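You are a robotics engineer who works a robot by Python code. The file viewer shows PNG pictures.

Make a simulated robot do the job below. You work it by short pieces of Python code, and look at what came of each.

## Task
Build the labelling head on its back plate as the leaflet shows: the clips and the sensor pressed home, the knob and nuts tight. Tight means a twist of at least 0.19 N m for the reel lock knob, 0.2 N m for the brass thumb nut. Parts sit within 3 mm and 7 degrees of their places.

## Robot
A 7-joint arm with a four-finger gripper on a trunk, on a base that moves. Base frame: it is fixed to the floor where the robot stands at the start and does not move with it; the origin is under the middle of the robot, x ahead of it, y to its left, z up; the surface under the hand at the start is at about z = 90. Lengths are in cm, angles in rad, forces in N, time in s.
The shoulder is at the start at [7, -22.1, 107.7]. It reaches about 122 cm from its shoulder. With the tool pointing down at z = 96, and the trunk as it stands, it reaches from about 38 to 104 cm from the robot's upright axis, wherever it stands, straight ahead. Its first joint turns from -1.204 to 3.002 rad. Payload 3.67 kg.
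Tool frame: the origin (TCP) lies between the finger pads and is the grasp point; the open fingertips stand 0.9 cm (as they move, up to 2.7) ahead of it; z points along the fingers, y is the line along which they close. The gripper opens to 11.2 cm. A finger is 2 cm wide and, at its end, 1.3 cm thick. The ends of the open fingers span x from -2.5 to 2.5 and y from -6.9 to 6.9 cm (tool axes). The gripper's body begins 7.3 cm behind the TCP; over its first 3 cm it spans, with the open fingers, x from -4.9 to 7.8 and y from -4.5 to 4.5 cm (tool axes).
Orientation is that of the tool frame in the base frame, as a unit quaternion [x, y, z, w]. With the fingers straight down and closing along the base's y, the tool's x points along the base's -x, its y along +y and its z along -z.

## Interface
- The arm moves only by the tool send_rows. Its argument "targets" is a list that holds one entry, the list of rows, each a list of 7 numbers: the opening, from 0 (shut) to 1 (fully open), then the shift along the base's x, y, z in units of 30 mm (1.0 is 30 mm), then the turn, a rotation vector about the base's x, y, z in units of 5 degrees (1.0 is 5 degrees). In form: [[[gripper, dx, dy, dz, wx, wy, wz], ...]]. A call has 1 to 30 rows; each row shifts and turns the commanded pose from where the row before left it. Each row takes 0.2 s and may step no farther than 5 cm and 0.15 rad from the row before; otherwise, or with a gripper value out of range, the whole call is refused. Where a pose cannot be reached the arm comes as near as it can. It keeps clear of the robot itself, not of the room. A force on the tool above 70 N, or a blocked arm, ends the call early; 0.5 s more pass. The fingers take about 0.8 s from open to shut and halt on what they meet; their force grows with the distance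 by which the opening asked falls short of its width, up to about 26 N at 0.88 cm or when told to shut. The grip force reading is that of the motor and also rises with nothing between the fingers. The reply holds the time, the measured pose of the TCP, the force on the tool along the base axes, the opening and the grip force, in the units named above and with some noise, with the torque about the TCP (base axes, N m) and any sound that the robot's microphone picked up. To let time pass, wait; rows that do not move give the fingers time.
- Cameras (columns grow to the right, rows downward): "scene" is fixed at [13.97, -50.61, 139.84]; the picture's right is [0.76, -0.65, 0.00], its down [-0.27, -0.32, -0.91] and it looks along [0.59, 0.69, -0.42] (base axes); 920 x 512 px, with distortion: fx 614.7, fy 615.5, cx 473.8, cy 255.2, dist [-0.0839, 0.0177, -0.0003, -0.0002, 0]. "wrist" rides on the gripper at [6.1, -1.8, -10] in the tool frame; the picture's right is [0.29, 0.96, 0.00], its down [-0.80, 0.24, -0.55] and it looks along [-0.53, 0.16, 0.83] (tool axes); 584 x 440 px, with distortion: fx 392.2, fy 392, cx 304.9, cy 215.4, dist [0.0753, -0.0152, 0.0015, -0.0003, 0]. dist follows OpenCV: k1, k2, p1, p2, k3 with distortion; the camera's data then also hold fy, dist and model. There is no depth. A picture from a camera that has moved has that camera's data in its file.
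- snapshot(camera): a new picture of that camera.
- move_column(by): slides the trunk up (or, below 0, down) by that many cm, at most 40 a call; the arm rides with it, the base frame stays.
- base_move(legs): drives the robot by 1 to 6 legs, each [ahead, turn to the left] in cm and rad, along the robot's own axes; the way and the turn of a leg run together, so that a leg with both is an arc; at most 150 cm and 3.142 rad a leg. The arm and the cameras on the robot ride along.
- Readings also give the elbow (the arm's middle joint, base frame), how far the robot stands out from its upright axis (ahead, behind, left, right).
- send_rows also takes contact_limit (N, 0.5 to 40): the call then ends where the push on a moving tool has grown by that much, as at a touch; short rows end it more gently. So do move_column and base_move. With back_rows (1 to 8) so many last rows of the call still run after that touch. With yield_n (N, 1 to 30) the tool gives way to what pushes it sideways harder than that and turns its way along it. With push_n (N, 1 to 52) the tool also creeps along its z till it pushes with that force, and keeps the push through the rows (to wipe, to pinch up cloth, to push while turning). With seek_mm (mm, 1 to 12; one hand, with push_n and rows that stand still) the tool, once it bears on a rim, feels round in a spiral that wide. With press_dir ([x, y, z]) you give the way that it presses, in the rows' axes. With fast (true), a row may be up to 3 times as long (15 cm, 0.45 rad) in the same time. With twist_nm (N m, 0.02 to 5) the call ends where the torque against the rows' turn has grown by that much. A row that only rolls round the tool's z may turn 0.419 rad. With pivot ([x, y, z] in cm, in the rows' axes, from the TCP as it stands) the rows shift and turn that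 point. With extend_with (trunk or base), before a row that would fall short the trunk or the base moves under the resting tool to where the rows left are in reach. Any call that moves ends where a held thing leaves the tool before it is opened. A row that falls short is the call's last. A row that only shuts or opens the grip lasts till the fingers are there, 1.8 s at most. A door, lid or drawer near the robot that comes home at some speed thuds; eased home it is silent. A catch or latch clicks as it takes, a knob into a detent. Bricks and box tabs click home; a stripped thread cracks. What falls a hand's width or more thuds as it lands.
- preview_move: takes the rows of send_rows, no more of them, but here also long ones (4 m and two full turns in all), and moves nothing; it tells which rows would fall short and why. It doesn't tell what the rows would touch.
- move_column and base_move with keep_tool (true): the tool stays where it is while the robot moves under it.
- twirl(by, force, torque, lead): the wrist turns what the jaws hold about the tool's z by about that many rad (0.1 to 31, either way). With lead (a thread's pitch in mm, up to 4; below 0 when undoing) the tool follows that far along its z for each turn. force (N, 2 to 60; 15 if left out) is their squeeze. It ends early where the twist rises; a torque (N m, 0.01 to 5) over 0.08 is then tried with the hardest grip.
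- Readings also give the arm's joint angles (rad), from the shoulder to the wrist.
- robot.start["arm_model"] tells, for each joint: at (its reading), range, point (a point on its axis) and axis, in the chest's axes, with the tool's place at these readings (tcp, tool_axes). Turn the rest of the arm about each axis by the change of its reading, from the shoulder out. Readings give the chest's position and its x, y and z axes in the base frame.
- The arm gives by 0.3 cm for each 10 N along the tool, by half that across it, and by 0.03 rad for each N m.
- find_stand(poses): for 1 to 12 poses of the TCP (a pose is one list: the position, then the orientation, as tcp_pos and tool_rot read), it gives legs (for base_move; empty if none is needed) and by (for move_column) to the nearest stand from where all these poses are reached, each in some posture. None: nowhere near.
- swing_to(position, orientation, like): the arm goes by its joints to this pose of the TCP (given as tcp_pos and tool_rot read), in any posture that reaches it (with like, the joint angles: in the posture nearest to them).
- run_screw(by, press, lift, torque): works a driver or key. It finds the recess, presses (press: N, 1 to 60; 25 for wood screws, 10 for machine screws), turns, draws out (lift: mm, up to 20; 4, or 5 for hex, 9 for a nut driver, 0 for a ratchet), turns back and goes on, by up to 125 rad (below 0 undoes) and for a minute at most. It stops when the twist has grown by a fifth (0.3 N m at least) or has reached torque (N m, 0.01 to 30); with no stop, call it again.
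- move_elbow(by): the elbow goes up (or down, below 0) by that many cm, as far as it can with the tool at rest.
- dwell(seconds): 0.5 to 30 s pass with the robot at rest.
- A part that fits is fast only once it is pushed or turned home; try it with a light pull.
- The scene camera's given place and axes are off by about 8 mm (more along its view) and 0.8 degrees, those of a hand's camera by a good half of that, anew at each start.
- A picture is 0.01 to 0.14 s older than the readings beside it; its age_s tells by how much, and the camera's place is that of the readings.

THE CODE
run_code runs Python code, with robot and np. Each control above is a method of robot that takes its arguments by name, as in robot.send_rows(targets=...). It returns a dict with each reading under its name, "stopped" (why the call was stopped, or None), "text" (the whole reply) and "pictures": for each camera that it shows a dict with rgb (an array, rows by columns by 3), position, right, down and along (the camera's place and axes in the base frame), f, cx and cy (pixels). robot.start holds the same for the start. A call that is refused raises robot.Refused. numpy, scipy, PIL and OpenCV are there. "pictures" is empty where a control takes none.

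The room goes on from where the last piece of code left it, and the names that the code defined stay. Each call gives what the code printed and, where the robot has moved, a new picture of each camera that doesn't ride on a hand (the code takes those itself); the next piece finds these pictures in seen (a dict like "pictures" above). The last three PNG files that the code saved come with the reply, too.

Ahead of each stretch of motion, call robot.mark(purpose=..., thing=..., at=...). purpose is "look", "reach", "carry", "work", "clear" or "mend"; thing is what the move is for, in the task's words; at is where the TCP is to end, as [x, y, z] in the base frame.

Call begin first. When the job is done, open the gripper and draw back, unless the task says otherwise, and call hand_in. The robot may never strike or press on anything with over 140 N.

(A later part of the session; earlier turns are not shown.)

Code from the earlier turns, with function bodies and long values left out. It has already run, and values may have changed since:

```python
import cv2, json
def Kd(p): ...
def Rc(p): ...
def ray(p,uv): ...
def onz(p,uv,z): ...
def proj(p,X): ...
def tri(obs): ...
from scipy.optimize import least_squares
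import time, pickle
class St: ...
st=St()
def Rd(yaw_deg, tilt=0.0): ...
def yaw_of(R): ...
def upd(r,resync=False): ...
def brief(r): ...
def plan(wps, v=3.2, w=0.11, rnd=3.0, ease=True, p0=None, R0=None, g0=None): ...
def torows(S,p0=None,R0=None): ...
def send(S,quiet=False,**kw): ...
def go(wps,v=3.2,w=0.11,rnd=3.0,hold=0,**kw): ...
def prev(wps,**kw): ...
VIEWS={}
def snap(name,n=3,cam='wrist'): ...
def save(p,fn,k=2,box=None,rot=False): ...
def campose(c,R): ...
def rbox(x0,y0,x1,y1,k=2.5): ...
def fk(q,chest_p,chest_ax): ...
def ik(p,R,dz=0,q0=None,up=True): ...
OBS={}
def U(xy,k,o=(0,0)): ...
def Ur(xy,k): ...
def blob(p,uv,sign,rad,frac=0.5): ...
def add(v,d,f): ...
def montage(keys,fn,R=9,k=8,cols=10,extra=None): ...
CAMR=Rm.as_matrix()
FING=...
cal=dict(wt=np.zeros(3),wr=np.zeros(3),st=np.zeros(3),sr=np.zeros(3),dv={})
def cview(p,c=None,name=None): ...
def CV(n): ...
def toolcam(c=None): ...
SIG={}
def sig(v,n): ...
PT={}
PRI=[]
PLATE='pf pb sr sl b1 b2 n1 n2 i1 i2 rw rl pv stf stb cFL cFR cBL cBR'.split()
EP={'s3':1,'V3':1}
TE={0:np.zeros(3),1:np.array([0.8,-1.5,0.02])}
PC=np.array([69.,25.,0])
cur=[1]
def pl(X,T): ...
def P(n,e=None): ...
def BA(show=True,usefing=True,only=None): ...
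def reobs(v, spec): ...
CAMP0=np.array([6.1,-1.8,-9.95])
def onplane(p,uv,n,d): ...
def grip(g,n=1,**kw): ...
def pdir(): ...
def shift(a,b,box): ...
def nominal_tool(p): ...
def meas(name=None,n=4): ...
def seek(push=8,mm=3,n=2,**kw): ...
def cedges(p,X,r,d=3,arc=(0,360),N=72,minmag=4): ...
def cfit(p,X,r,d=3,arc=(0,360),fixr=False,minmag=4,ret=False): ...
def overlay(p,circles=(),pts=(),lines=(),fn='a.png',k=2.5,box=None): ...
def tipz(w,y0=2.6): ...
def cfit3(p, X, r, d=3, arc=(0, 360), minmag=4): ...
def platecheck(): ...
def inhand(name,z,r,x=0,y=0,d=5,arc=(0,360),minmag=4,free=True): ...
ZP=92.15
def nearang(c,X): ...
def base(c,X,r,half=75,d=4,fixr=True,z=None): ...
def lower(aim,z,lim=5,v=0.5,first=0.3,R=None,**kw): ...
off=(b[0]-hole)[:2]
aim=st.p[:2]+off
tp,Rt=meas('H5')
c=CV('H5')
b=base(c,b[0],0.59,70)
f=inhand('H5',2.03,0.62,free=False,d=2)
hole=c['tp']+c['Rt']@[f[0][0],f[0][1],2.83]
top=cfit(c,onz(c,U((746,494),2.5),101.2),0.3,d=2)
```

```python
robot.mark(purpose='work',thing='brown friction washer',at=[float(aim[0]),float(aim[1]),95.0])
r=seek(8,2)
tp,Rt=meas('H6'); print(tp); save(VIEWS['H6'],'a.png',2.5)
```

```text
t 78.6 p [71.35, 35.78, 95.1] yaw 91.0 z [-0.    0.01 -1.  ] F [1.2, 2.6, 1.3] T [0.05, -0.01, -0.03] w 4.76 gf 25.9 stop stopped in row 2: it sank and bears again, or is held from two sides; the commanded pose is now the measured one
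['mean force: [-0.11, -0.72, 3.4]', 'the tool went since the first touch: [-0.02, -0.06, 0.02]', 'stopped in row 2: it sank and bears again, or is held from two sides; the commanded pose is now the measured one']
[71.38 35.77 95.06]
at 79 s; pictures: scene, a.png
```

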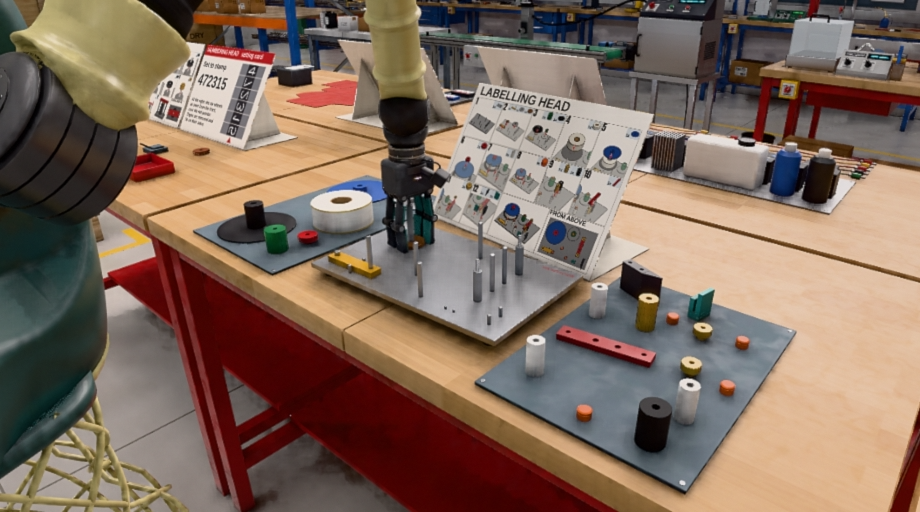

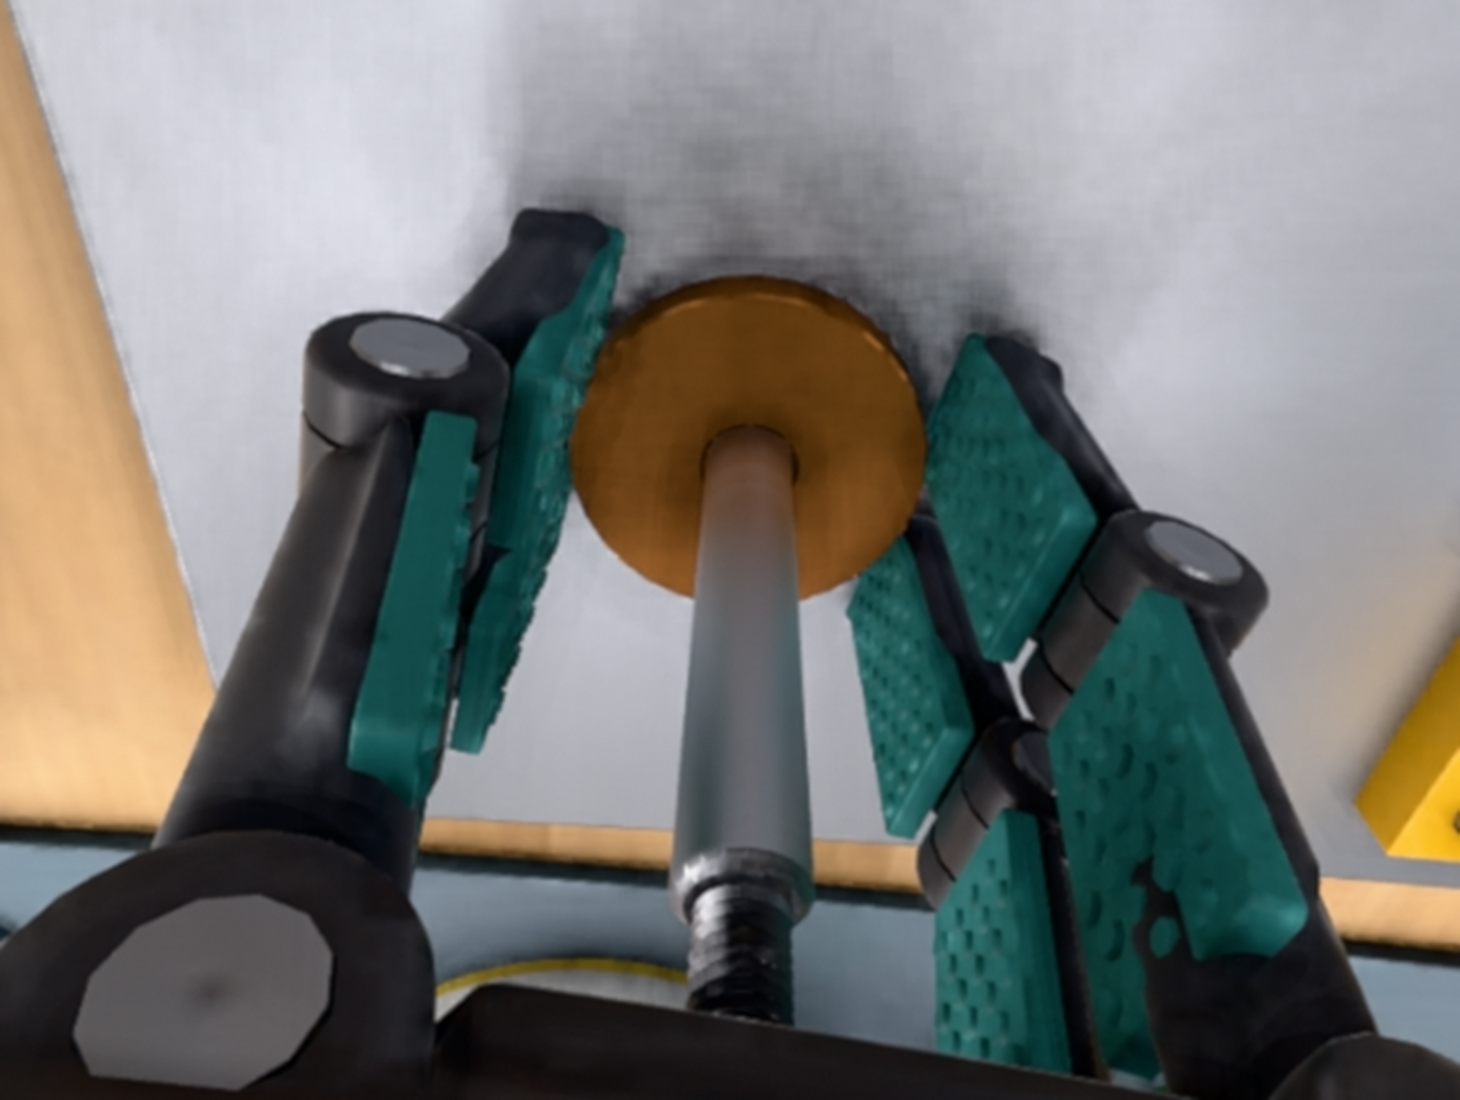

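```python
p0=st.p.copy()
robot.mark(purpose='clear',thing='brown friction washer',at=[float(p0[0]),float(p0[1]),105.5])
r=grip(0.54,1)
gy=PT['gy'].copy(); print(gy)
S=plan([(np.r_[p0[:2],106.5],Rd(90),0.54),(np.r_[gy[:2]-[2,2],104],Rd(20),0.42),(np.r_[gy[:2],97.5],Rd(10),0.36)],v=3.2,w=0.13,rnd=2.0)
k=max(i for i,s_ in enumerate(S) if np.linalg.norm(s_[0][:2]-p0[:2])<0.3); print(len(S),k,S[k][0],S[k+1][0],S[k+2][0])
robot.mark(purpose='reach',thing='grey disc',at=[float(gy[0]),float(gy[1]),93.6])
r=send(S+[S[-1]]*2)
p=snap('V9',6); EP['V9']=1; c=CV('V9'); overlay(c,[(gy,0.42),(gy,1.2)]); print(c['tp'],st.p)
```

```text
t 79.3 p [71.42, 35.56, 95.18] yaw 91.0 z [-0.    0.01 -1.  ] F [-0.5, 0.0, -0.5] T [-0.04, -0.01, 0.0] w 6.04 gf 0.2 stop None
[86.31 57.59 91.82]
17 3 [ 71.39  35.84 105.29] [ 72.25  37.15 106.33] [ 73.56  39.15 106.07]
t 83.3 p [86.27, 57.41, 97.43] yaw 10.9 z [ 0. -0. -1.] F [-0.7, 0.9, 0.5] T [0.01, 0.01, 0.01] w 4.09 gf 0.0 stop None
[86.26 57.45 97.38] [86.31 57.59 97.5 ]
at 83 s; pictures: scene, a.png
```

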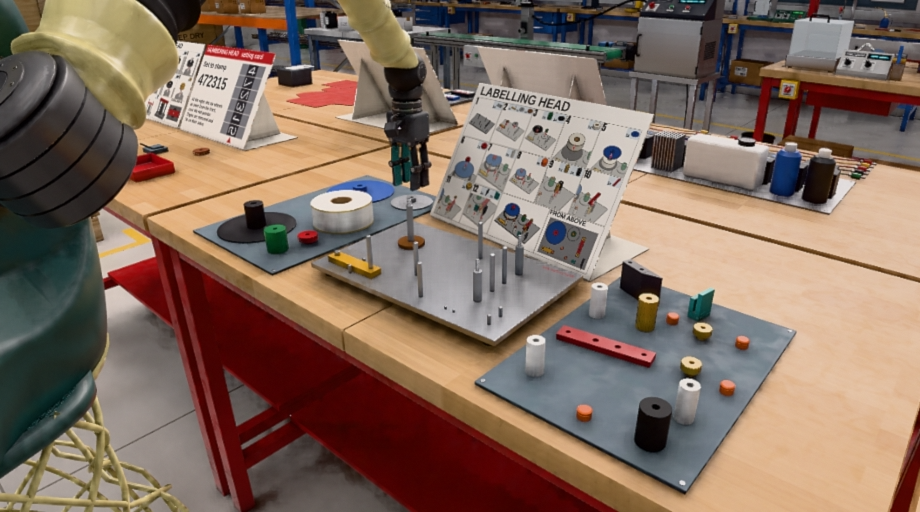

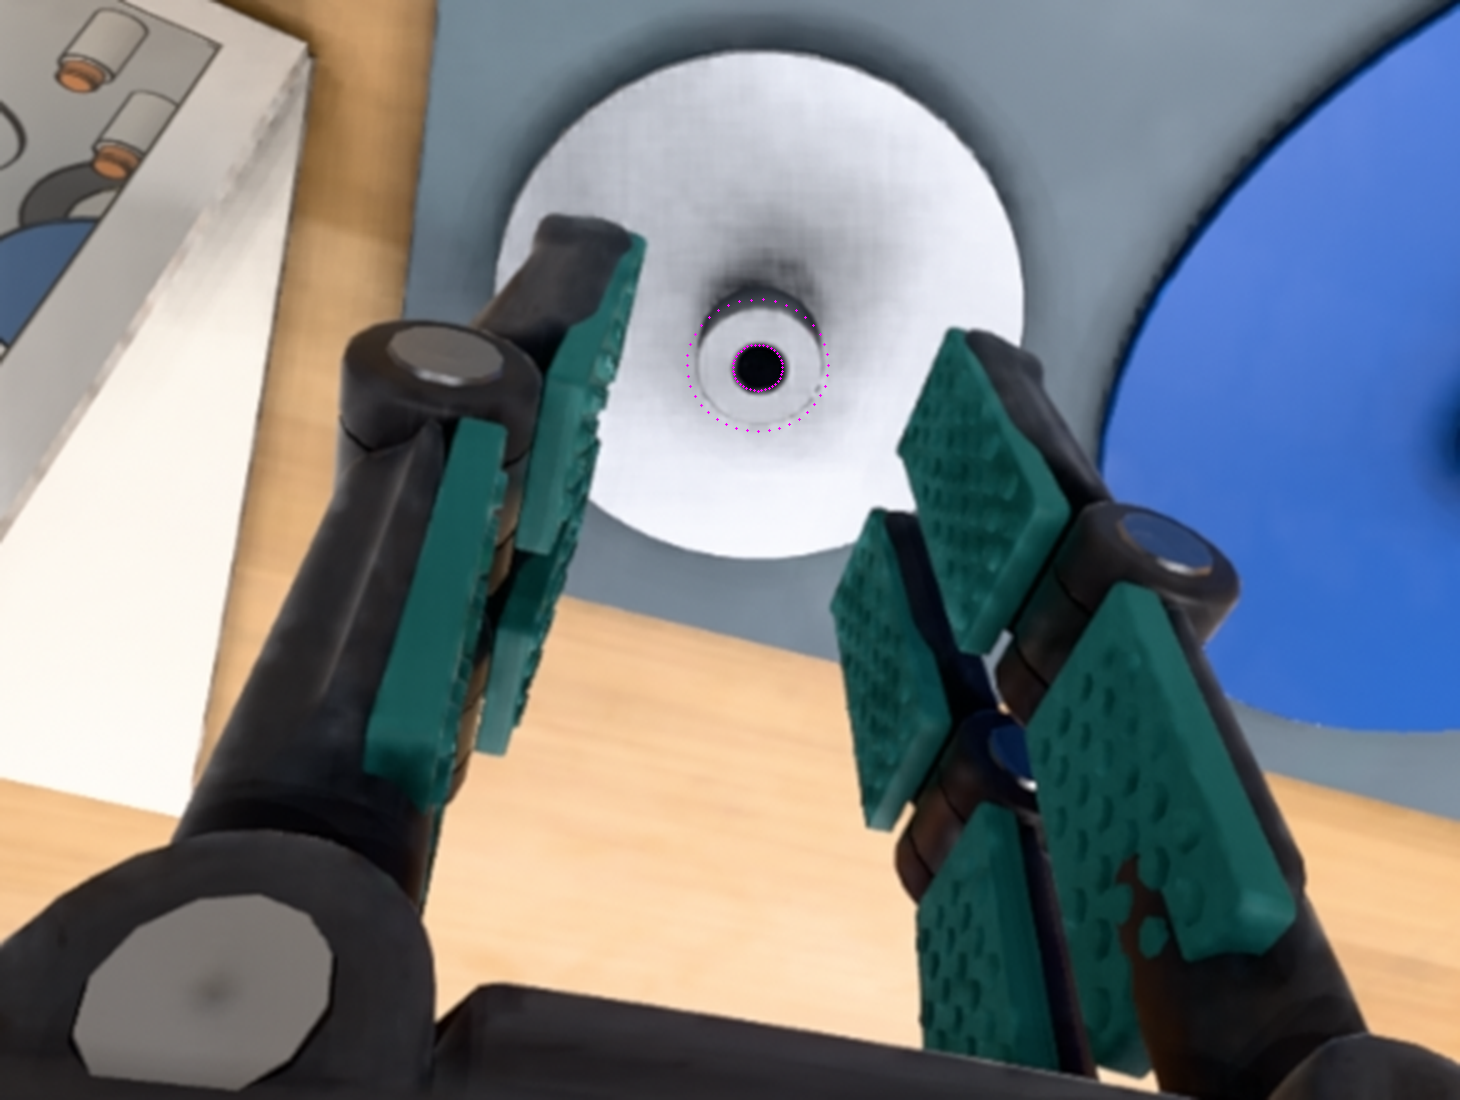

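```python
f=cfit(c,gy,0.44); print(f,cfit(c,f[0],1.05,d=2,minmag=2)); 
for z in (90.6,90.8,91.0): print(cfit(c,np.r_[f[0][:2],z],4.9,d=6,arc=(110,270)))
OBS['V9','gy']=proj(c,f[0]); gy9=f[0].copy()
ZP=92.2
for v,ns in dict(V1=['i1','i2','n1','n2','b1','b2','rw','rl','pv','pf','stf','stb'],V2=['b1','b2','n1','n2','pf','pb','i1'],V3b=['b1','n1','pf','pb']).items():
    cc=CV(v)
    print(v,[(n,base(cc,P(n,EP.get(v,0)),dict(b1=.75,b2=.75,rl=.59,pv=.5,pf=.25,pb=.25,stf=.25,stb=.25).get(n,.37),88,d=2,fixr=False)[1:3]) for n in ns])
```

```text
(array([86.32, 57.63, 91.82]), 0.461, 0.04, 72) (array([86.32, 57.63, 91.82]), 1.071, 0.37, 72)
(array([86.37, 57.66, 90.6 ]), 4.693, 0.09, 72)
(array([86.3 , 57.62, 90.8 ]), 4.636, 0.08, 72)
(array([86.22, 57.58, 91.  ]), 4.579, 0.06, 71)
V1 [('i1', (0.382, 0.03)), ('i2', (0.379, 0.02)), ('n1', (0.365, 0.02)), ('n2', (0.361, 0.03)), ('b1', (0.663, 0.07)), ('b2', (0.669, 0.02)), ('rw', (0.385, 0.09)), ('rl', (0.572, 0.04)), ('pv', (0.47, 0.04)), ('pf', (0.269, 0.04)), ('stf', (0.276, 0.03)), ('stb', (0.273, 0.02))]
V2 [('b1', (0.664, 0.05)), ('b2', (0.65, 0.02)), ('n1', (0.35, 0.03)), ('n2', (0.359, 0.09)), ('pf', (0.27, 0.02)), ('pb', (0.252, 0.03)), ('i1', (0.371, 0.03))]
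V3b [('b1', (0.68, 0.06)), ('n1', (0.356, 0.04)), ('pf', (0.27, 0.02)), ('pb', (0.275, 0.02))]
at 83 s; pictures: none, as the robot has not moved
```

```python
import inspect
RAD=dict(b1=.67,b2=.67,rl=.58,pv=.475,pf=.27,pb=.27,stf=.27,stb=.27,i1=.375,i2=.375,n1=.365,n2=.365,rw=.38)
OBS.pop(('H4','rlb'),None)
def addbase(v,ns,d=2):
    cc=CV(v)
    for n in ns:
        b=base(cc,P(n,EP.get(v,0)),RAD[n],80,d=d,z=PT['cFR'][2]); OBS[v,n+'_b']=proj(cc,b[0]); SIG[v,n+'_b']=0.5
for v,ns in dict(V1=['i1','i2','n1','n2','b1','b2','rw','rl','pv','pf','stf','stb'],V2=['b1','b2','n1','n2','pf','pb','i1'],V3b=['b1','n1','pf','pb'],w0=['b1','n1','n2','b2','pf','pb']).items(): addbase(v,ns)
addbase('H4',['rl'],4); addbase('H5',['rl'],5)
add('H5',dict(pv=(1297,565),stb=(1305,346),cFL=(1340,635),gy=(50,808,-1,10)),lambda x:U(x,2.5)); OBS['H5','rl']=proj(CV('H5'),top[0]); SIG['H5','rl']=0.4
for n in PLATE: pass
PLATE+= [n+'_b' for n in RAD]
def P(n,e=None):
    if n.endswith('_b'): return np.r_[P(n[:-2],e)[:2],PT['cFR'][2]]
    return pl(PT[n],TE[cur[0] if e is None else e]) if n in PLATE else PT[n]
DVS=[0.08,0.0015]
def BA(show=True,only=None):
    root=lambda n:n[:-2] if n.endswith('_b') else n
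    cnt={}
    for v,n in OBS: cnt[root(n)]=cnt.get(root(n),0)+1
    names=sorted(n for n in cnt if cnt[n]>=2); vs=sorted({v for v,n in OBS if root(n) in names}); wv=[v for v in vs if VIEWS[v]['cam']=='wrist']
    es=sorted({EP.get(v,0) for v,n in OBS if n in PLATE}-{0})
    X0=np.array([PT[n] if n in PT else tri([(CV(v),uv) for (v,m),uv in OBS.items() if m==n])[0] for n in names])
    ob={v:[n for (a,n) in OBS if a==v and root(n) in names] for v in vs}; isp=np.array([n in PLATE for n in names]); iz=names.index('cFR')
    idx={v:[names.index(root(n)) for n in ob[v]] for v in vs}; isb={v:np.array([n.endswith('_b') for n in ob[v]]) for v in vs}
    uvs={v:np.array([OBS[v,n] for n in ob[v]]) for v in vs}; sg={v:np.array([sig(v,n) for n in ob[v]])[:,None] for v in vs}
    o1=16+6*len(wv); o2=o1+3*len(es)
    bs={v:(nominal_tool(VIEWS[v]) if v in wv else (VIEWS[v]['position'],Rc(VIEWS[v]))) for v in vs}
    def fproj(p,pos,M,X):
        c=(X-pos)@M; x=c[:,0]/c[:,2]; y=c[:,1]/c[:,2]; k1,k2,p1,p2,k3=p['dist']; r2=x*x+y*y; f=1+k1*r2+k2*r2*r2
        return np.stack([p['f']*(x*f+2*p1*x*y+p2*(r2+2*x*x))+p['cx'],p['fy']*(y*f+p1*(r2+2*y*y)+2*p2*x*y)+p['cy']],1)
    rv=lambda a: cv2.Rodrigues(np.array(a,float))[0]
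    def unpack(x):
        c=dict(wt=x[0:3],wr=x[3:6],st=x[6:9],sr=x[9:12],dv={v:x[16+6*i:22+6*i] for i,v in enumerate(wv)})
        T={0:np.zeros(3)}; T.update({e:x[o1+3*i:o1+3*i+3] for i,e in enumerate(es)})
        return c,x[12:16],x[o2:].reshape(-1,3),T
    FU=np.array([U(u,2.5) for _,u in FING])
    def f(x):
        c,fg,X,T=unpack(x); res=[]; XE={e:np.where(isp[:,None],(X-PC)@rv([0,0,T[e][2]]).T+PC+[T[e][0],T[e][1],0],X) for e in T}
        MW=rv(c['wr'])@CAMR; MS=rv(c['sr'])
        for v in vs:
            a,B=bs[v]
            if v in wv: d=c['dv'][v]; Rt=rv(d[3:])@B; pos=a+d[:3]+Rt@(CAMP0+c['wt']); M=Rt@MW
            else: pos=a+c['st']; M=MS@B
            Y=XE.get(EP.get(v,0),X)[idx[v]]; Y[isb[v],2]=X[iz,2]
            res.append(((fproj(VIEWS[v],pos,M,Y)-uvs[v])/sg[v]).ravel())
        res+= [c['wt']/0.4,c['wr']/0.008,c['st']/1.0,c['sr']/0.015]
        for v in wv: res+=[c['dv'][v][:3]/DVS[0],c['dv'][v][3:]/DVS[1]]
        res.append(fg/np.array([0.1,0.1,0.1,0.15]))
        FP=np.array([[np.sign(a)*(abs(a)+(fg[0] if abs(a)>1 else fg[1])),s*(5.6+fg[2]),0.9+fg[3]] for (a,s),_ in FING])
        res.append(((fproj(VIEWS['V1'],CAMP0+c['wt'],MW,FP)-FU)/1.2).ravel())
        D=dict(zip(names,X))
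        for g in PRI: res.append(np.atleast_1d(g(D,c)))
        return np.concatenate(res)
    x0=np.r_[cal['wt'],cal['wr'],cal['st'],cal['sr'],np.zeros(4),np.concatenate([cal['dv'].get(v,np.zeros(6)) for v in wv]),np.concatenate([TE[e] for e in es]),X0.ravel()]
    s=least_squares(f,x0,loss='soft_l1',f_scale=1.5,x_scale='jac',max_nfev=10); c,fg,X,T=unpack(s.x); cal.update(c); PT.update(dict(zip(names,X))); TE.update(T)
    sd=np.sqrt(np.diag(np.linalg.pinv(s.jac.T@s.jac)))
    print('cost',round(s.cost,1),'n',len(s.fun)-len(s.x),'wt',c['wt'],sd[:3],'wr',np.degrees(c['wr']),np.degrees(sd[3:6]),'T',{e:(T[e][:2],round(float(np.degrees(T[e][2])),2)) for e in es})
    if show:
        for v in wv:
            if only is None or v in only: print(v,c['dv'][v][:3],np.degrees(c['dv'][v][3:]))
        SD=sd[o2:].reshape(-1,3)
        for i,n in enumerate(names):
            if only is None or any((v,m) in OBS for v in only for m in(n,n+'_b')): print(n,P(n),SD[i],' '.join('%s%s(%.1f,%.1f)'%(v,m[len(n):],*(proj(CV(v),P(m,EP.get(v,0)))-OBS[v,m])) for v in vs for m in(n,n+'_b') if (v,m) in OBS))
PRI[1]=lambda D,c:np.array([(D['cFR'][2]-92.18)/0.07])
t0=time.time(); BA(only=['V1','V2','H4','H5','V9']); print(time.time()-t0)
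c=CV('V9'); gy9=cfit(c,PT['gy'],0.46)[0]; off=(gy9-c['tp'])[:2]; print(off)
```

```text
cost 55.8 n 279 wt [ 0.41 -0.07  0.03] [0.04 0.03 0.07] wr [-0.51 -0.07  0.08] [0.07 0.08 0.07] T {1: (array([ 0.87, -1.15]), 1.75)}
H4 [-0.07  0.03  0.02] [-0.    0.02  0.01]
H5 [ 0.03 -0.06  0.07] [ 0.01 -0.    0.02]
V1 [ 0.03 -0.01 -0.05] [ 0.06 -0.04 -0.01]
V2 [ 0.09 -0.13 -0.04] [-0.04 -0.08 -0.02]
V9 [ 0.03 -0.01  0.01] [-0. -0. -0.]
b1 [67.5  12.04 99.07] [0.04 0.05 0.08] V1_b(0.3,-0.1) V2(0.0,1.2) V2_b(-0.1,-0.0) V3b_b(-0.0,0.0) s2(0.3,0.7) s3(0.5,0.3) w0(-0.0,-0.0) w0_b(0.1,-0.2)
b2 [78.47 14.36 99.06] [0.05 0.05 0.08] V1(0.4,0.4) V1_b(0.0,-0.0) V2(0.1,0.8) V2_b(0.1,-0.3) s2(0.3,-0.7) s3(-0.1,0.1) w0_b(0.0,-0.2)
cFL [53.75 40.78 92.17] [0.06 0.08 0.07] H4(0.1,-0.5) H5(-0.2,-0.2) V1(0.1,-0.1) V5b(0.0,0.3) s2(0.1,-0.9) s3(-0.2,-0.7)
cFR [62.11  1.91 92.18] [0.05 0.06 0.06] V2(0.1,0.0) V3(0.5,0.1) V4(-0.2,0.0) s2(0.3,-0.3) s3(0.0,-0.6) w0(-0.1,-0.0)
gy [86.38 57.63 91.73] [0.07 0.09 0.12] H4(0.0,0.0) H5(-0.0,0.0) L2(-0.0,0.0) V9(-0.0,0.0) s2(-0.1,0.1)
i1 [61.53 18.62 98.05] [0.04 0.05 0.08] V1(-0.3,-0.3) V1_b(0.1,0.2) V2(0.3,0.5) V2_b(-0.6,-0.2) s2(-0.4,0.2) s3(-0.1,-0.0)
i2 [65.29 25.04 98.05] [0.05 0.06 0.08] V1(-0.3,-0.3) V1_b(0.0,0.4) V2(0.1,-0.0) s2(-0.0,-0.0) s3(-0.3,-0.1)
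mFL [56.54 -2.06 90.4 ] [0.05 0.06 0.08] V2(-0.1,-0.2) V3(1.6,0.8) s2(-0.3,-0.1)
n1 [71.2  12.84 98.5 ] [0.04 0.05 0.07] V1(-0.7,-0.5) V1_b(0.4,0.3) V2(0.9,0.4) V2_b(-0.4,0.0) V3b_b(-0.2,-0.1) s2(0.0,0.2) s3(0.1,0.2) w0(0.1,0.3) w0_b(0.1,0.1)
n2 [74.4  13.51 98.49] [0.05 0.05 0.07] V1(-0.3,-0.3) V1_b(0.3,0.2) V2(0.6,0.6) V2_b(-0.4,-0.3) s2(0.0,-0.1) s3(0.2,0.2) w0_b(0.0,0.1)
pb [67.04  6.22 93.66] [0.04 0.05 0.07] V2(0.2,0.1) V2_b(-0.5,-0.1) V3(0.0,-0.2) V3b(0.7,0.7) V3b_b(-0.5,-0.2) V4(-0.1,0.2) s2(-0.0,0.5) s3(0.1,0.2) w0(0.1,-0.6) w0_b(-0.0,0.1)
pf [64.31  5.65 93.66] [0.04 0.05 0.07] V1(-1.0,-1.0) V1_b(0.4,0.4) V2(0.6,-0.1) V2_b(-0.6,0.1) V3(0.0,0.0) V3b(0.5,0.4) V3b_b(-0.7,-0.2) V4(-0.1,0.1) s2(-0.1,0.1) s3(-0.1,0.3) w0(0.0,-0.3) w0_b(-0.1,0.3)
pv [57.66 38.23 94.11] [0.05 0.07 0.08] H3(-0.1,-0.2) H4(-0.1,0.3) H5(0.3,0.3) V1(0.0,-0.0) V1_b(-0.2,0.2) s2(0.1,0.5) s3(0.1,0.2)
r1 [72.5  -2.26 91.35] [0.04 0.05 0.08] V2(0.1,-0.1) V3(-0.1,0.0) V3b(-0.0,-0.0) s2(-0.1,-0.1) w0(0.1,-0.0)
r2 [73.85 -6.24 91.32] [0.04 0.05 0.09] G1(-0.2,-0.0) V2(0.1,-0.2) V3(-0.0,0.0) V3b(0.0,0.1) s2(0.0,0.0) w0(0.1,0.1)
rl [ 71.42  35.76 101.46] [0.05 0.06 0.08] H4_b(0.1,-0.0) H5(-0.0,-0.0) H5_b(-0.2,-0.0) V1(0.1,-0.1) V1_b(0.2,-0.3) s2(-0.2,-1.4)
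rw [77.43 23.05 98.92] [0.07 0.06 0.09] V1(-0.3,-0.1) V1_b(0.2,0.1) s2(0.1,-0.2) s3(-0.2,0.2)
sl [62.18 13.15 92.55] [0.05 0.06 0.08] V1(0.2,-0.0) V2(0.4,0.1) V3(0.0,-0.2) w0(-0.2,0.3)
sr [62.48 11.6  92.55] [0.05 0.06 0.08] V1(-0.0,0.4) V2(0.4,0.1) V3(0.3,0.1) w0(-0.1,0.1)
stb [60.26 33.68 93.6 ] [0.05 0.06 0.07] H1(-0.1,0.1) H3(0.2,-0.2) H4(-0.1,0.6) H5(0.1,-0.1) V1(-0.2,-0.2) V1_b(-0.1,0.0) s2(-0.1,0.1) s3(0.1,-0.4)
stf [57.13 33.02 93.61] [0.05 0.06 0.07] H3(-0.1,0.4) H4(0.2,-0.3) V1(0.1,-0.1) V1_b(0.1,0.3) s2(-0.1,0.2) s3(0.3,0.3)
wA [63.03 -5.02 95.3 ] [0.04 0.05 0.08] V2(-0.2,0.1) V3(-0.1,0.1) V3b(0.2,-0.2) s2(0.1,-0.2) w0(0.0,-0.2)
yh [68.38 -6.58 91.56] [0.04 0.05 0.08] V2(0.0,0.1) V3(-0.1,0.3) V3b(-0.0,0.2) V4(0.2,-1.0) s2(-0.0,-0.2) w0(-0.0,0.3)
2.065018892288208
[0.1 0.2]
at 83 s; pictures: none, as the robot has not moved
```

```python
aim=st.p[:2]+off*0.8
r=go([(np.r_[aim,95.2],Rd(10),0.31),(np.r_[aim,93.68],None,0.31)],v=1.2,rnd=0.6,contact_limit=8)
if not r['stopped']:
    r=grip(0.0,2); p=snap('G3',4); EP['G3']=1; c=CV('G3'); print(c['tp']); save(p,'a.png',2.5); print(r['text'].split('\n')[4])
    print(inhand('G3',1.95,0.46,free=False),inhand('G3',2.9,4.64,arc=(-60,60),d=8))
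```

```text
t 85.3 p [86.43, 57.53, 93.73] yaw 10.9 z [ 0.  0. -1.] F [0.0, -0.1, 1.8] T [0.0, 0.04, 0.01] w 3.52 gf 0.0 stop None
t 86.0 p [86.31, 57.68, 93.72] yaw 10.9 z [ 0.  0. -1.] F [-1.0, -0.8, 1.5] T [-0.04, -0.01, 0.02] w 1.8 gf 26.4 stop None
[86.36 57.66 93.71]
mean force: [-0.38, 0.28, 1.74]
(array([-0.07, -0.01,  1.95]), 0.474, 0.07, 72) (array([ 0.  , -0.02,  2.88]), 0.14, 72)
at 86 s; pictures: scene, a.png
```

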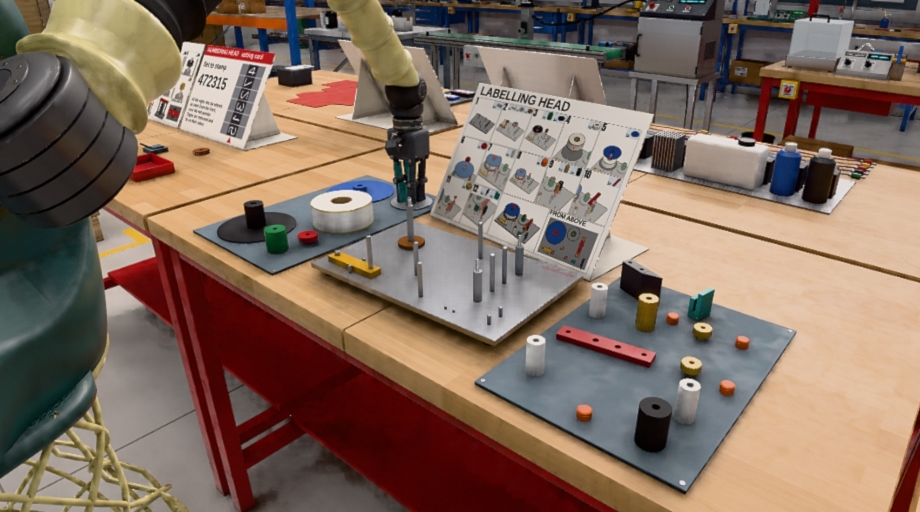

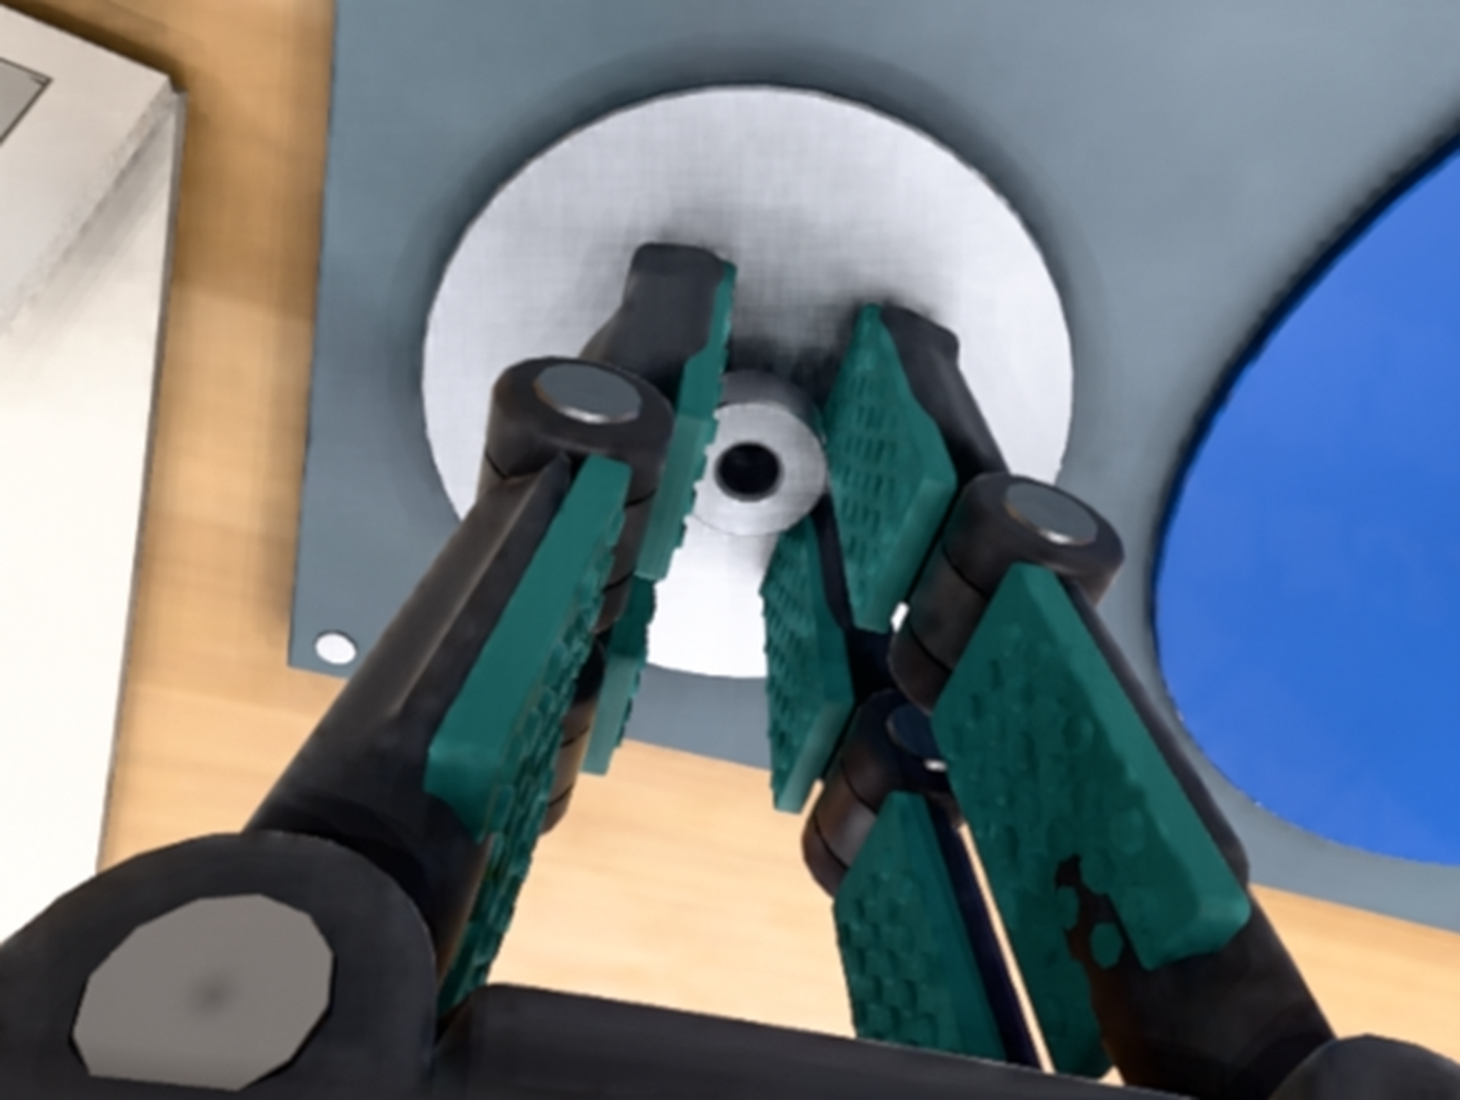

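```python
rw=P('rw'); robot.mark(purpose='carry',thing='grey disc',at=[float(rw[0]),float(rw[1]),95.4])
r=go([(np.r_[st.p[:2],101],None,0),(np.r_[83,50,104.5],None,0),(np.r_[rw[:2],104.3],None,0),(np.r_[rw[:2],102.7],None,0)],v=3.2,rnd=2.0,hold=2)
tp,Rt=meas('H7',6); f=inhand('H7',2.9,4.64,arc=(-60,60),d=8); print(f,tp,tp+Rt@f[0]-rw)
q=platecheck(); save(q,'b.png',8,(410,150,550,270))
c=CV('H7'); overlay(c,[(P(n+'_b'),RAD[n]) for n in ('b1','b2','n1','n2','rl','rw','i1','i2')],[P(n) for n in ('b1','b2','n1','n2','rl','rw')])
```

```text
t 90.4 p [77.49, 22.83, 102.74] yaw 10.9 z [ 0.  0. -1.] F [0.0, 0.8, -1.4] T [-0.02, -0.02, -0.04] w 1.8 gf 26.2 stop None
(array([-0.02, -0.01,  2.93]), 0.06, 72) [ 77.46  22.82 102.66] [ 0.05 -0.23  0.81]
plate {'cFR': array([ 0.22, -0.  ], dtype=float32), 'pins': array([-0.09,  0.17], dtype=float32), 'cFL': array([-0.1 ,  0.12], dtype=float32), 'cBR': array([0.2 , 0.09], dtype=float32)}
at 90 s; pictures: scene, b.png, a.png
```

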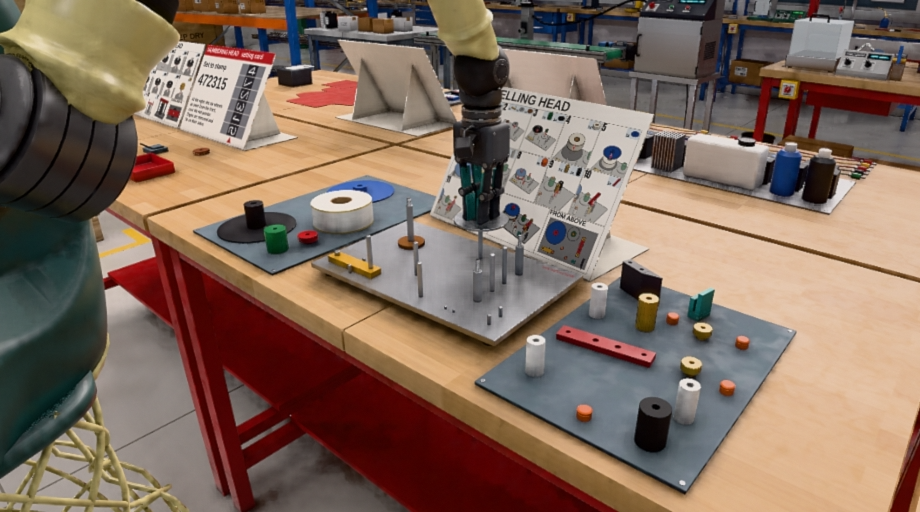

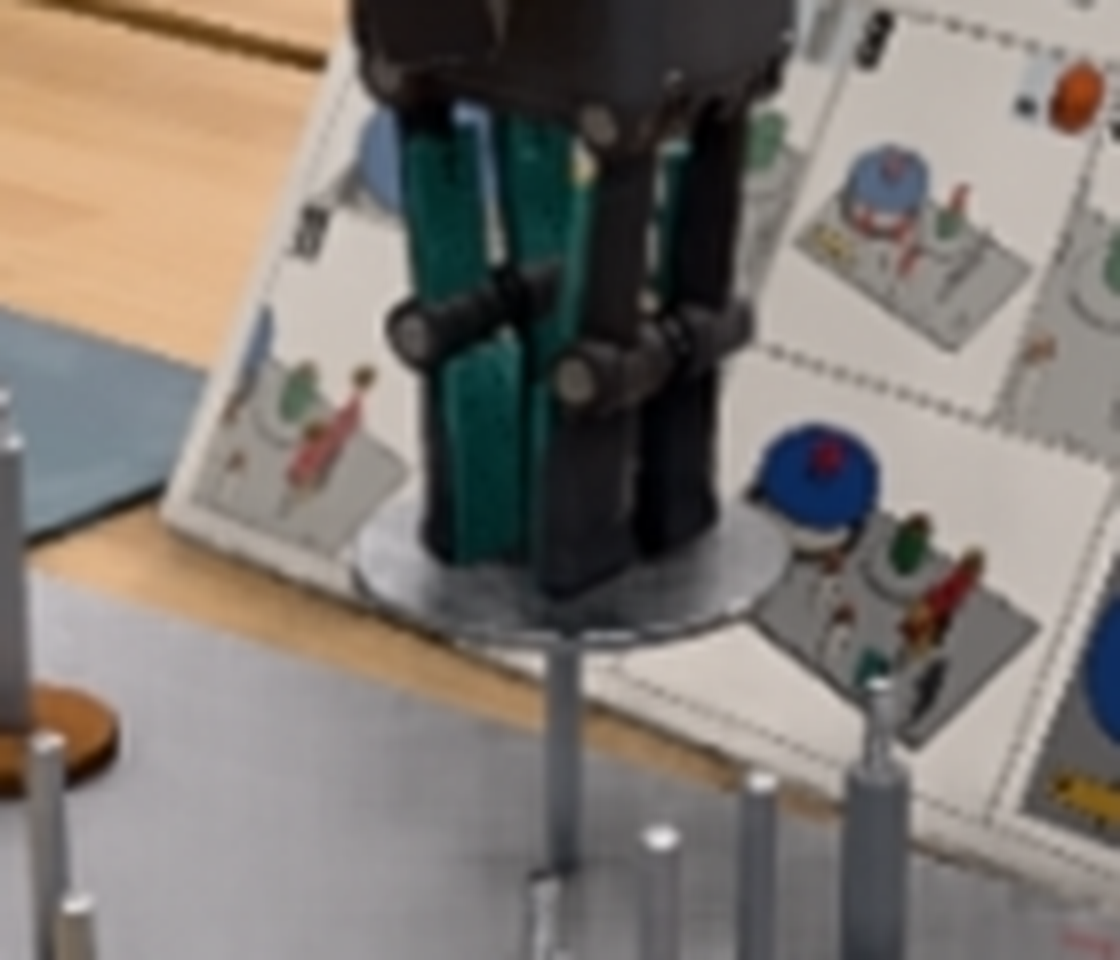

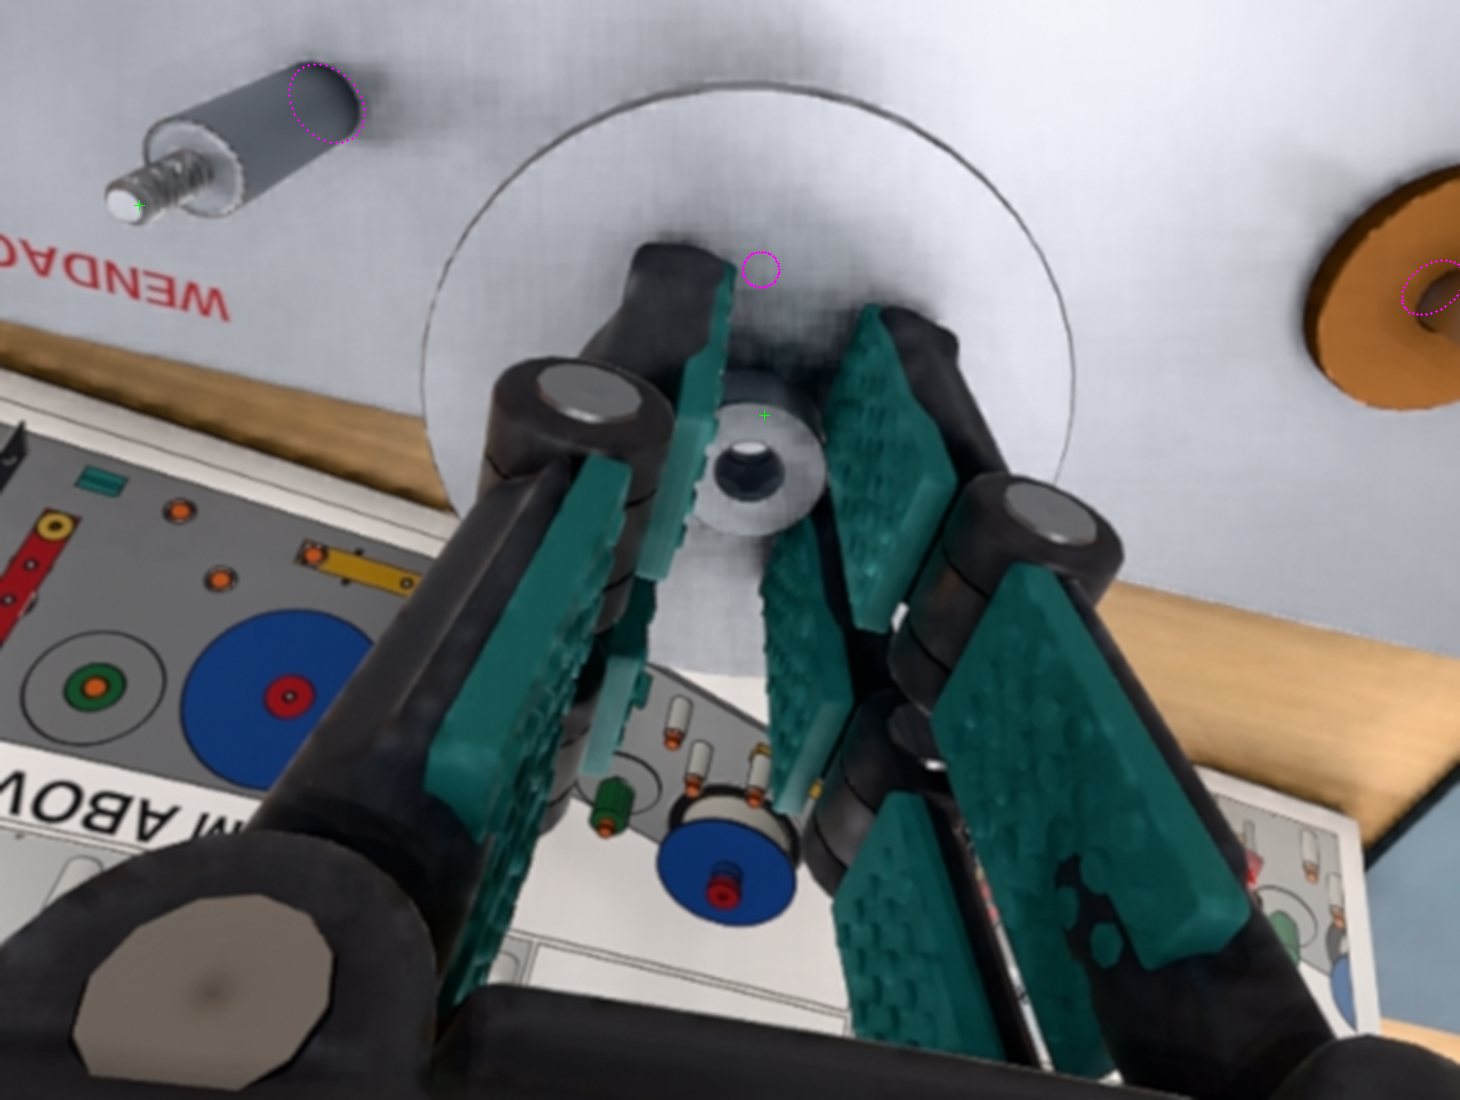

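```python
add('H7',dict(b2=(126,206,1,9)),lambda x:U(x,2.5)); addbase('H7',['b2'],4)
BA(only=['H7'])
c=CV('H7'); w_=cfit(c,np.r_[P('rl')[:2],92.98],2.48,d=4,arc=(-140,-20),fixr=True); print('washer seen-model',w_[0]-P('rl'),w_)
def aimfor(v,tgt,hole):
    c=CV(v); h=c['tp']+c['Rt']@np.array(hole); off=(np.array(tgt)[:2]-h[:2]); print('off',off,'tool-cmd',c['tp']-st.p); return st.p[:2]+off
aim=aimfor('H7',P('rw'),[-0.03,-0.01,3.2])
r=lower(aim,95.0,lim=10)
tp,Rt=meas('H8'); print(tp); save(VIEWS['H8'],'a.png',2.5)
```

```text
cost 59.0 n 283 wt [ 0.42 -0.06  0.04] [0.04 0.03 0.07] wr [-0.49 -0.08  0.08] [0.07 0.08 0.07] T {1: (array([ 0.87, -1.16]), 1.73)}
H7 [ 0.    0.05 -0.1 ] [-0.01 -0.02  0.  ]
b2 [78.46 14.33 99.13] [0.05 0.05 0.07] H7(0.6,-0.2) H7_b(-0.6,0.2) V1(-0.0,0.7) V1_b(-0.0,-0.1) V2(-0.1,1.3) V2_b(0.2,-0.4) s2(0.3,-1.0) s3(-0.0,-0.2) w0_b(-0.0,-0.2)
washer seen-model [ 0.03 -0.11 -8.49] (array([71.45, 35.64, 92.98]), 2.48, 0.24, 66)
off [-0.06  0.15] tool-cmd [ 0.02 -0.17 -0.14]
t 94.4 p [77.5, 22.97, 95.48] yaw 10.8 z [ 0. -0. -1.] F [-0.3, -4.1, -0.4] T [-0.05, 0.0, 0.01] w 1.8 gf 25.7 stop stopped in row 16: the force on the tool changed by as much as was asked; the commanded pose now lies on the row's line, as far along as the tool got
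[77.48 22.98 95.45]
at 94 s; pictures: scene, a.png
```

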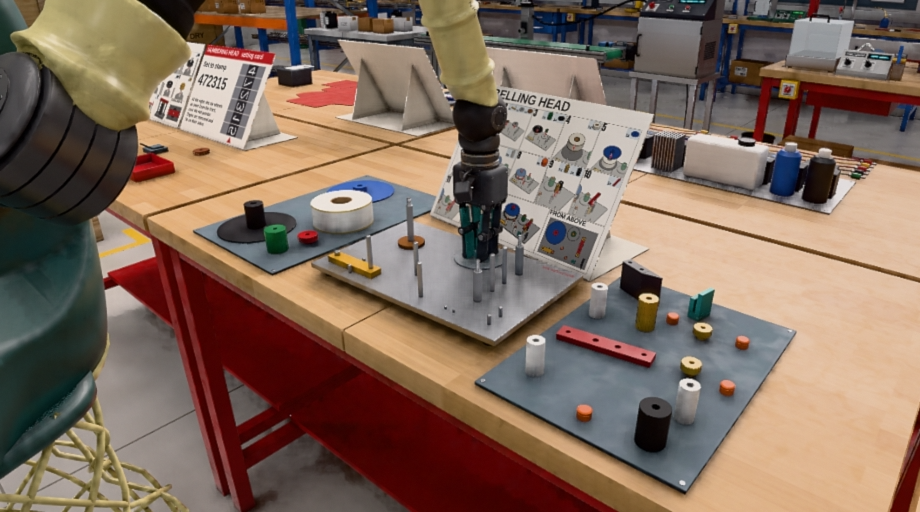

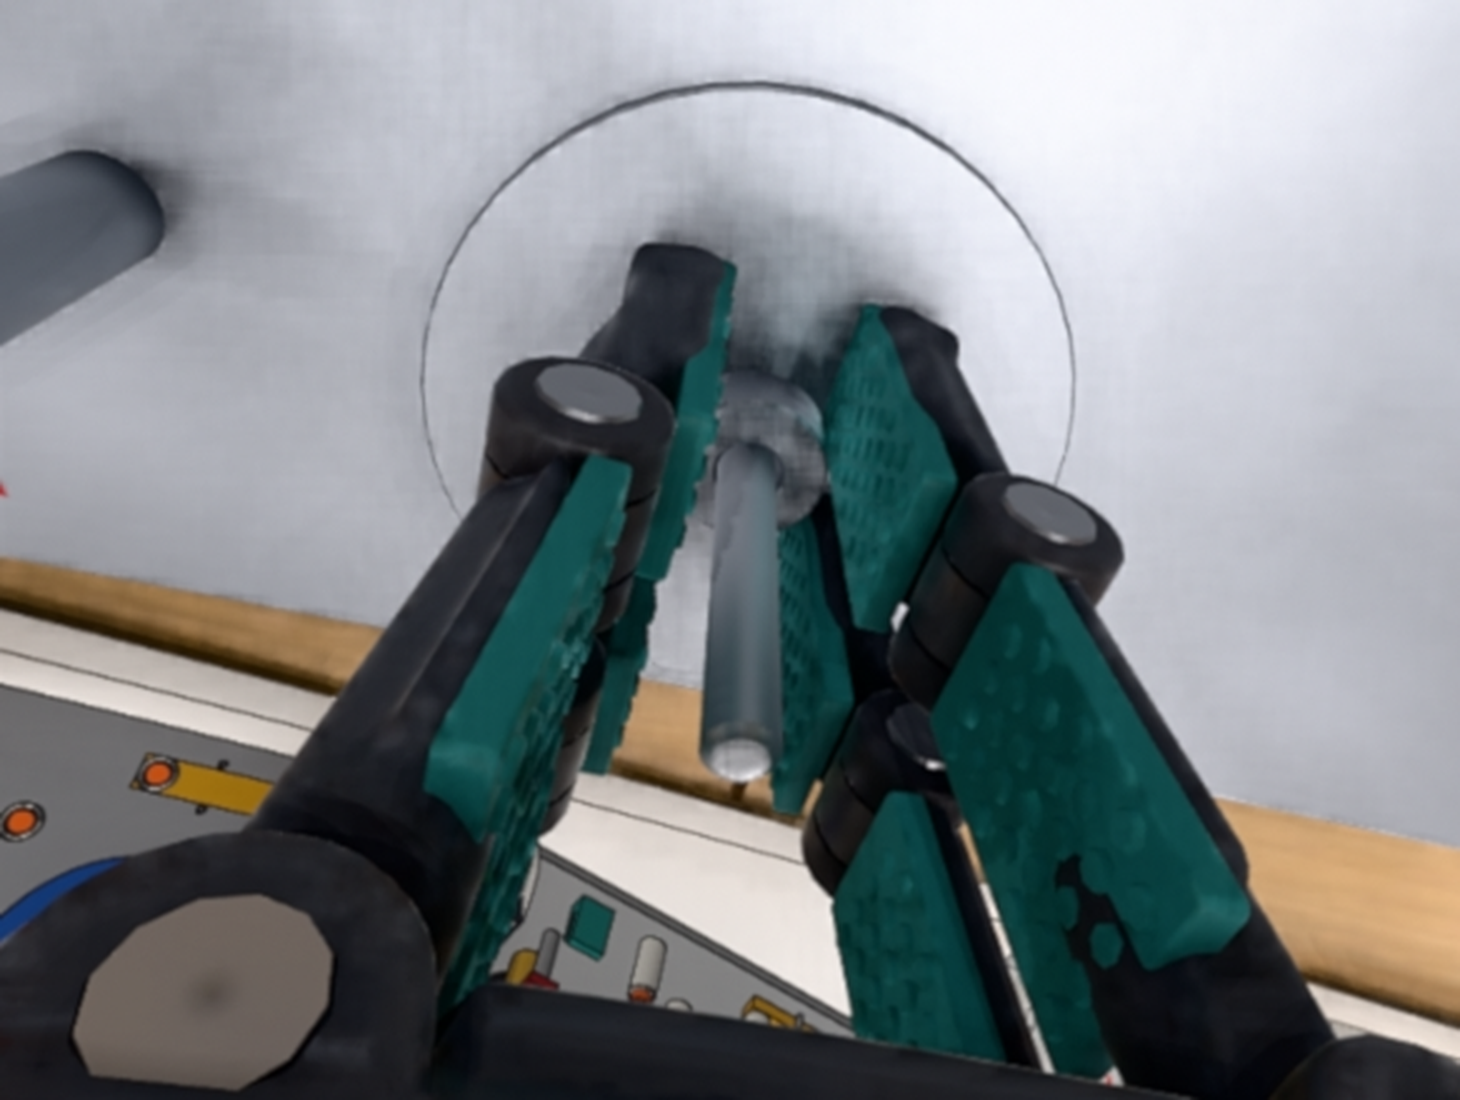

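```python
p0=st.p.copy()
robot.mark(purpose='clear',thing='grey disc',at=[float(p0[0]),float(p0[1]),105.])
r=grip(0.28,1)
gr=PT['gr'].copy(); print(gr)
robot.mark(purpose='reach',thing='green rewind core',at=[float(gr[0]),float(gr[1]),94.7])
r=go([(np.r_[p0[:2],106.5],None,0.28),(np.r_[gr[:2]+[4,-5],106],Rd(5),0.48),(np.r_[gr[:2],102],None,0.48),(np.r_[gr[:2],99.0],None,0.48)],v=3.5,rnd=2.0,hold=2)
p=snap('V10',6); EP['V10']=1; c=CV('V10'); f=cfit(c,gr,0.44,d=5); f2=cfit(c,f[0],2.0,d=2); print(f,f2,c['tp'],st.p); overlay(c,[(gr,0.44),(gr,2.0)])
```

```text
t 95.8 p [77.47, 22.98, 95.49] yaw 10.9 z [ 0. -0. -1.] F [-0.3, -0.1, 0.6] T [0.02, 0.05, -0.01] w 3.13 gf 0.7 stop None
[52.82 53.38 94.76]
t 100.4 p [52.78, 53.26, 99.14] yaw 6.2 z [ 0.   -0.01 -1.  ] F [-0.3, -0.1, 0.5] T [0.01, 0.0, 0.01] w 5.32 gf 0.1 stop None
(array([52.85, 53.45, 94.76]), 0.468, 0.13, 72) (array([52.84, 53.46, 94.76]), 1.974, 0.28, 72) [52.8  53.26 99.15] [52.82 53.38 99.  ]
at 100 s; pictures: scene, a.png
```

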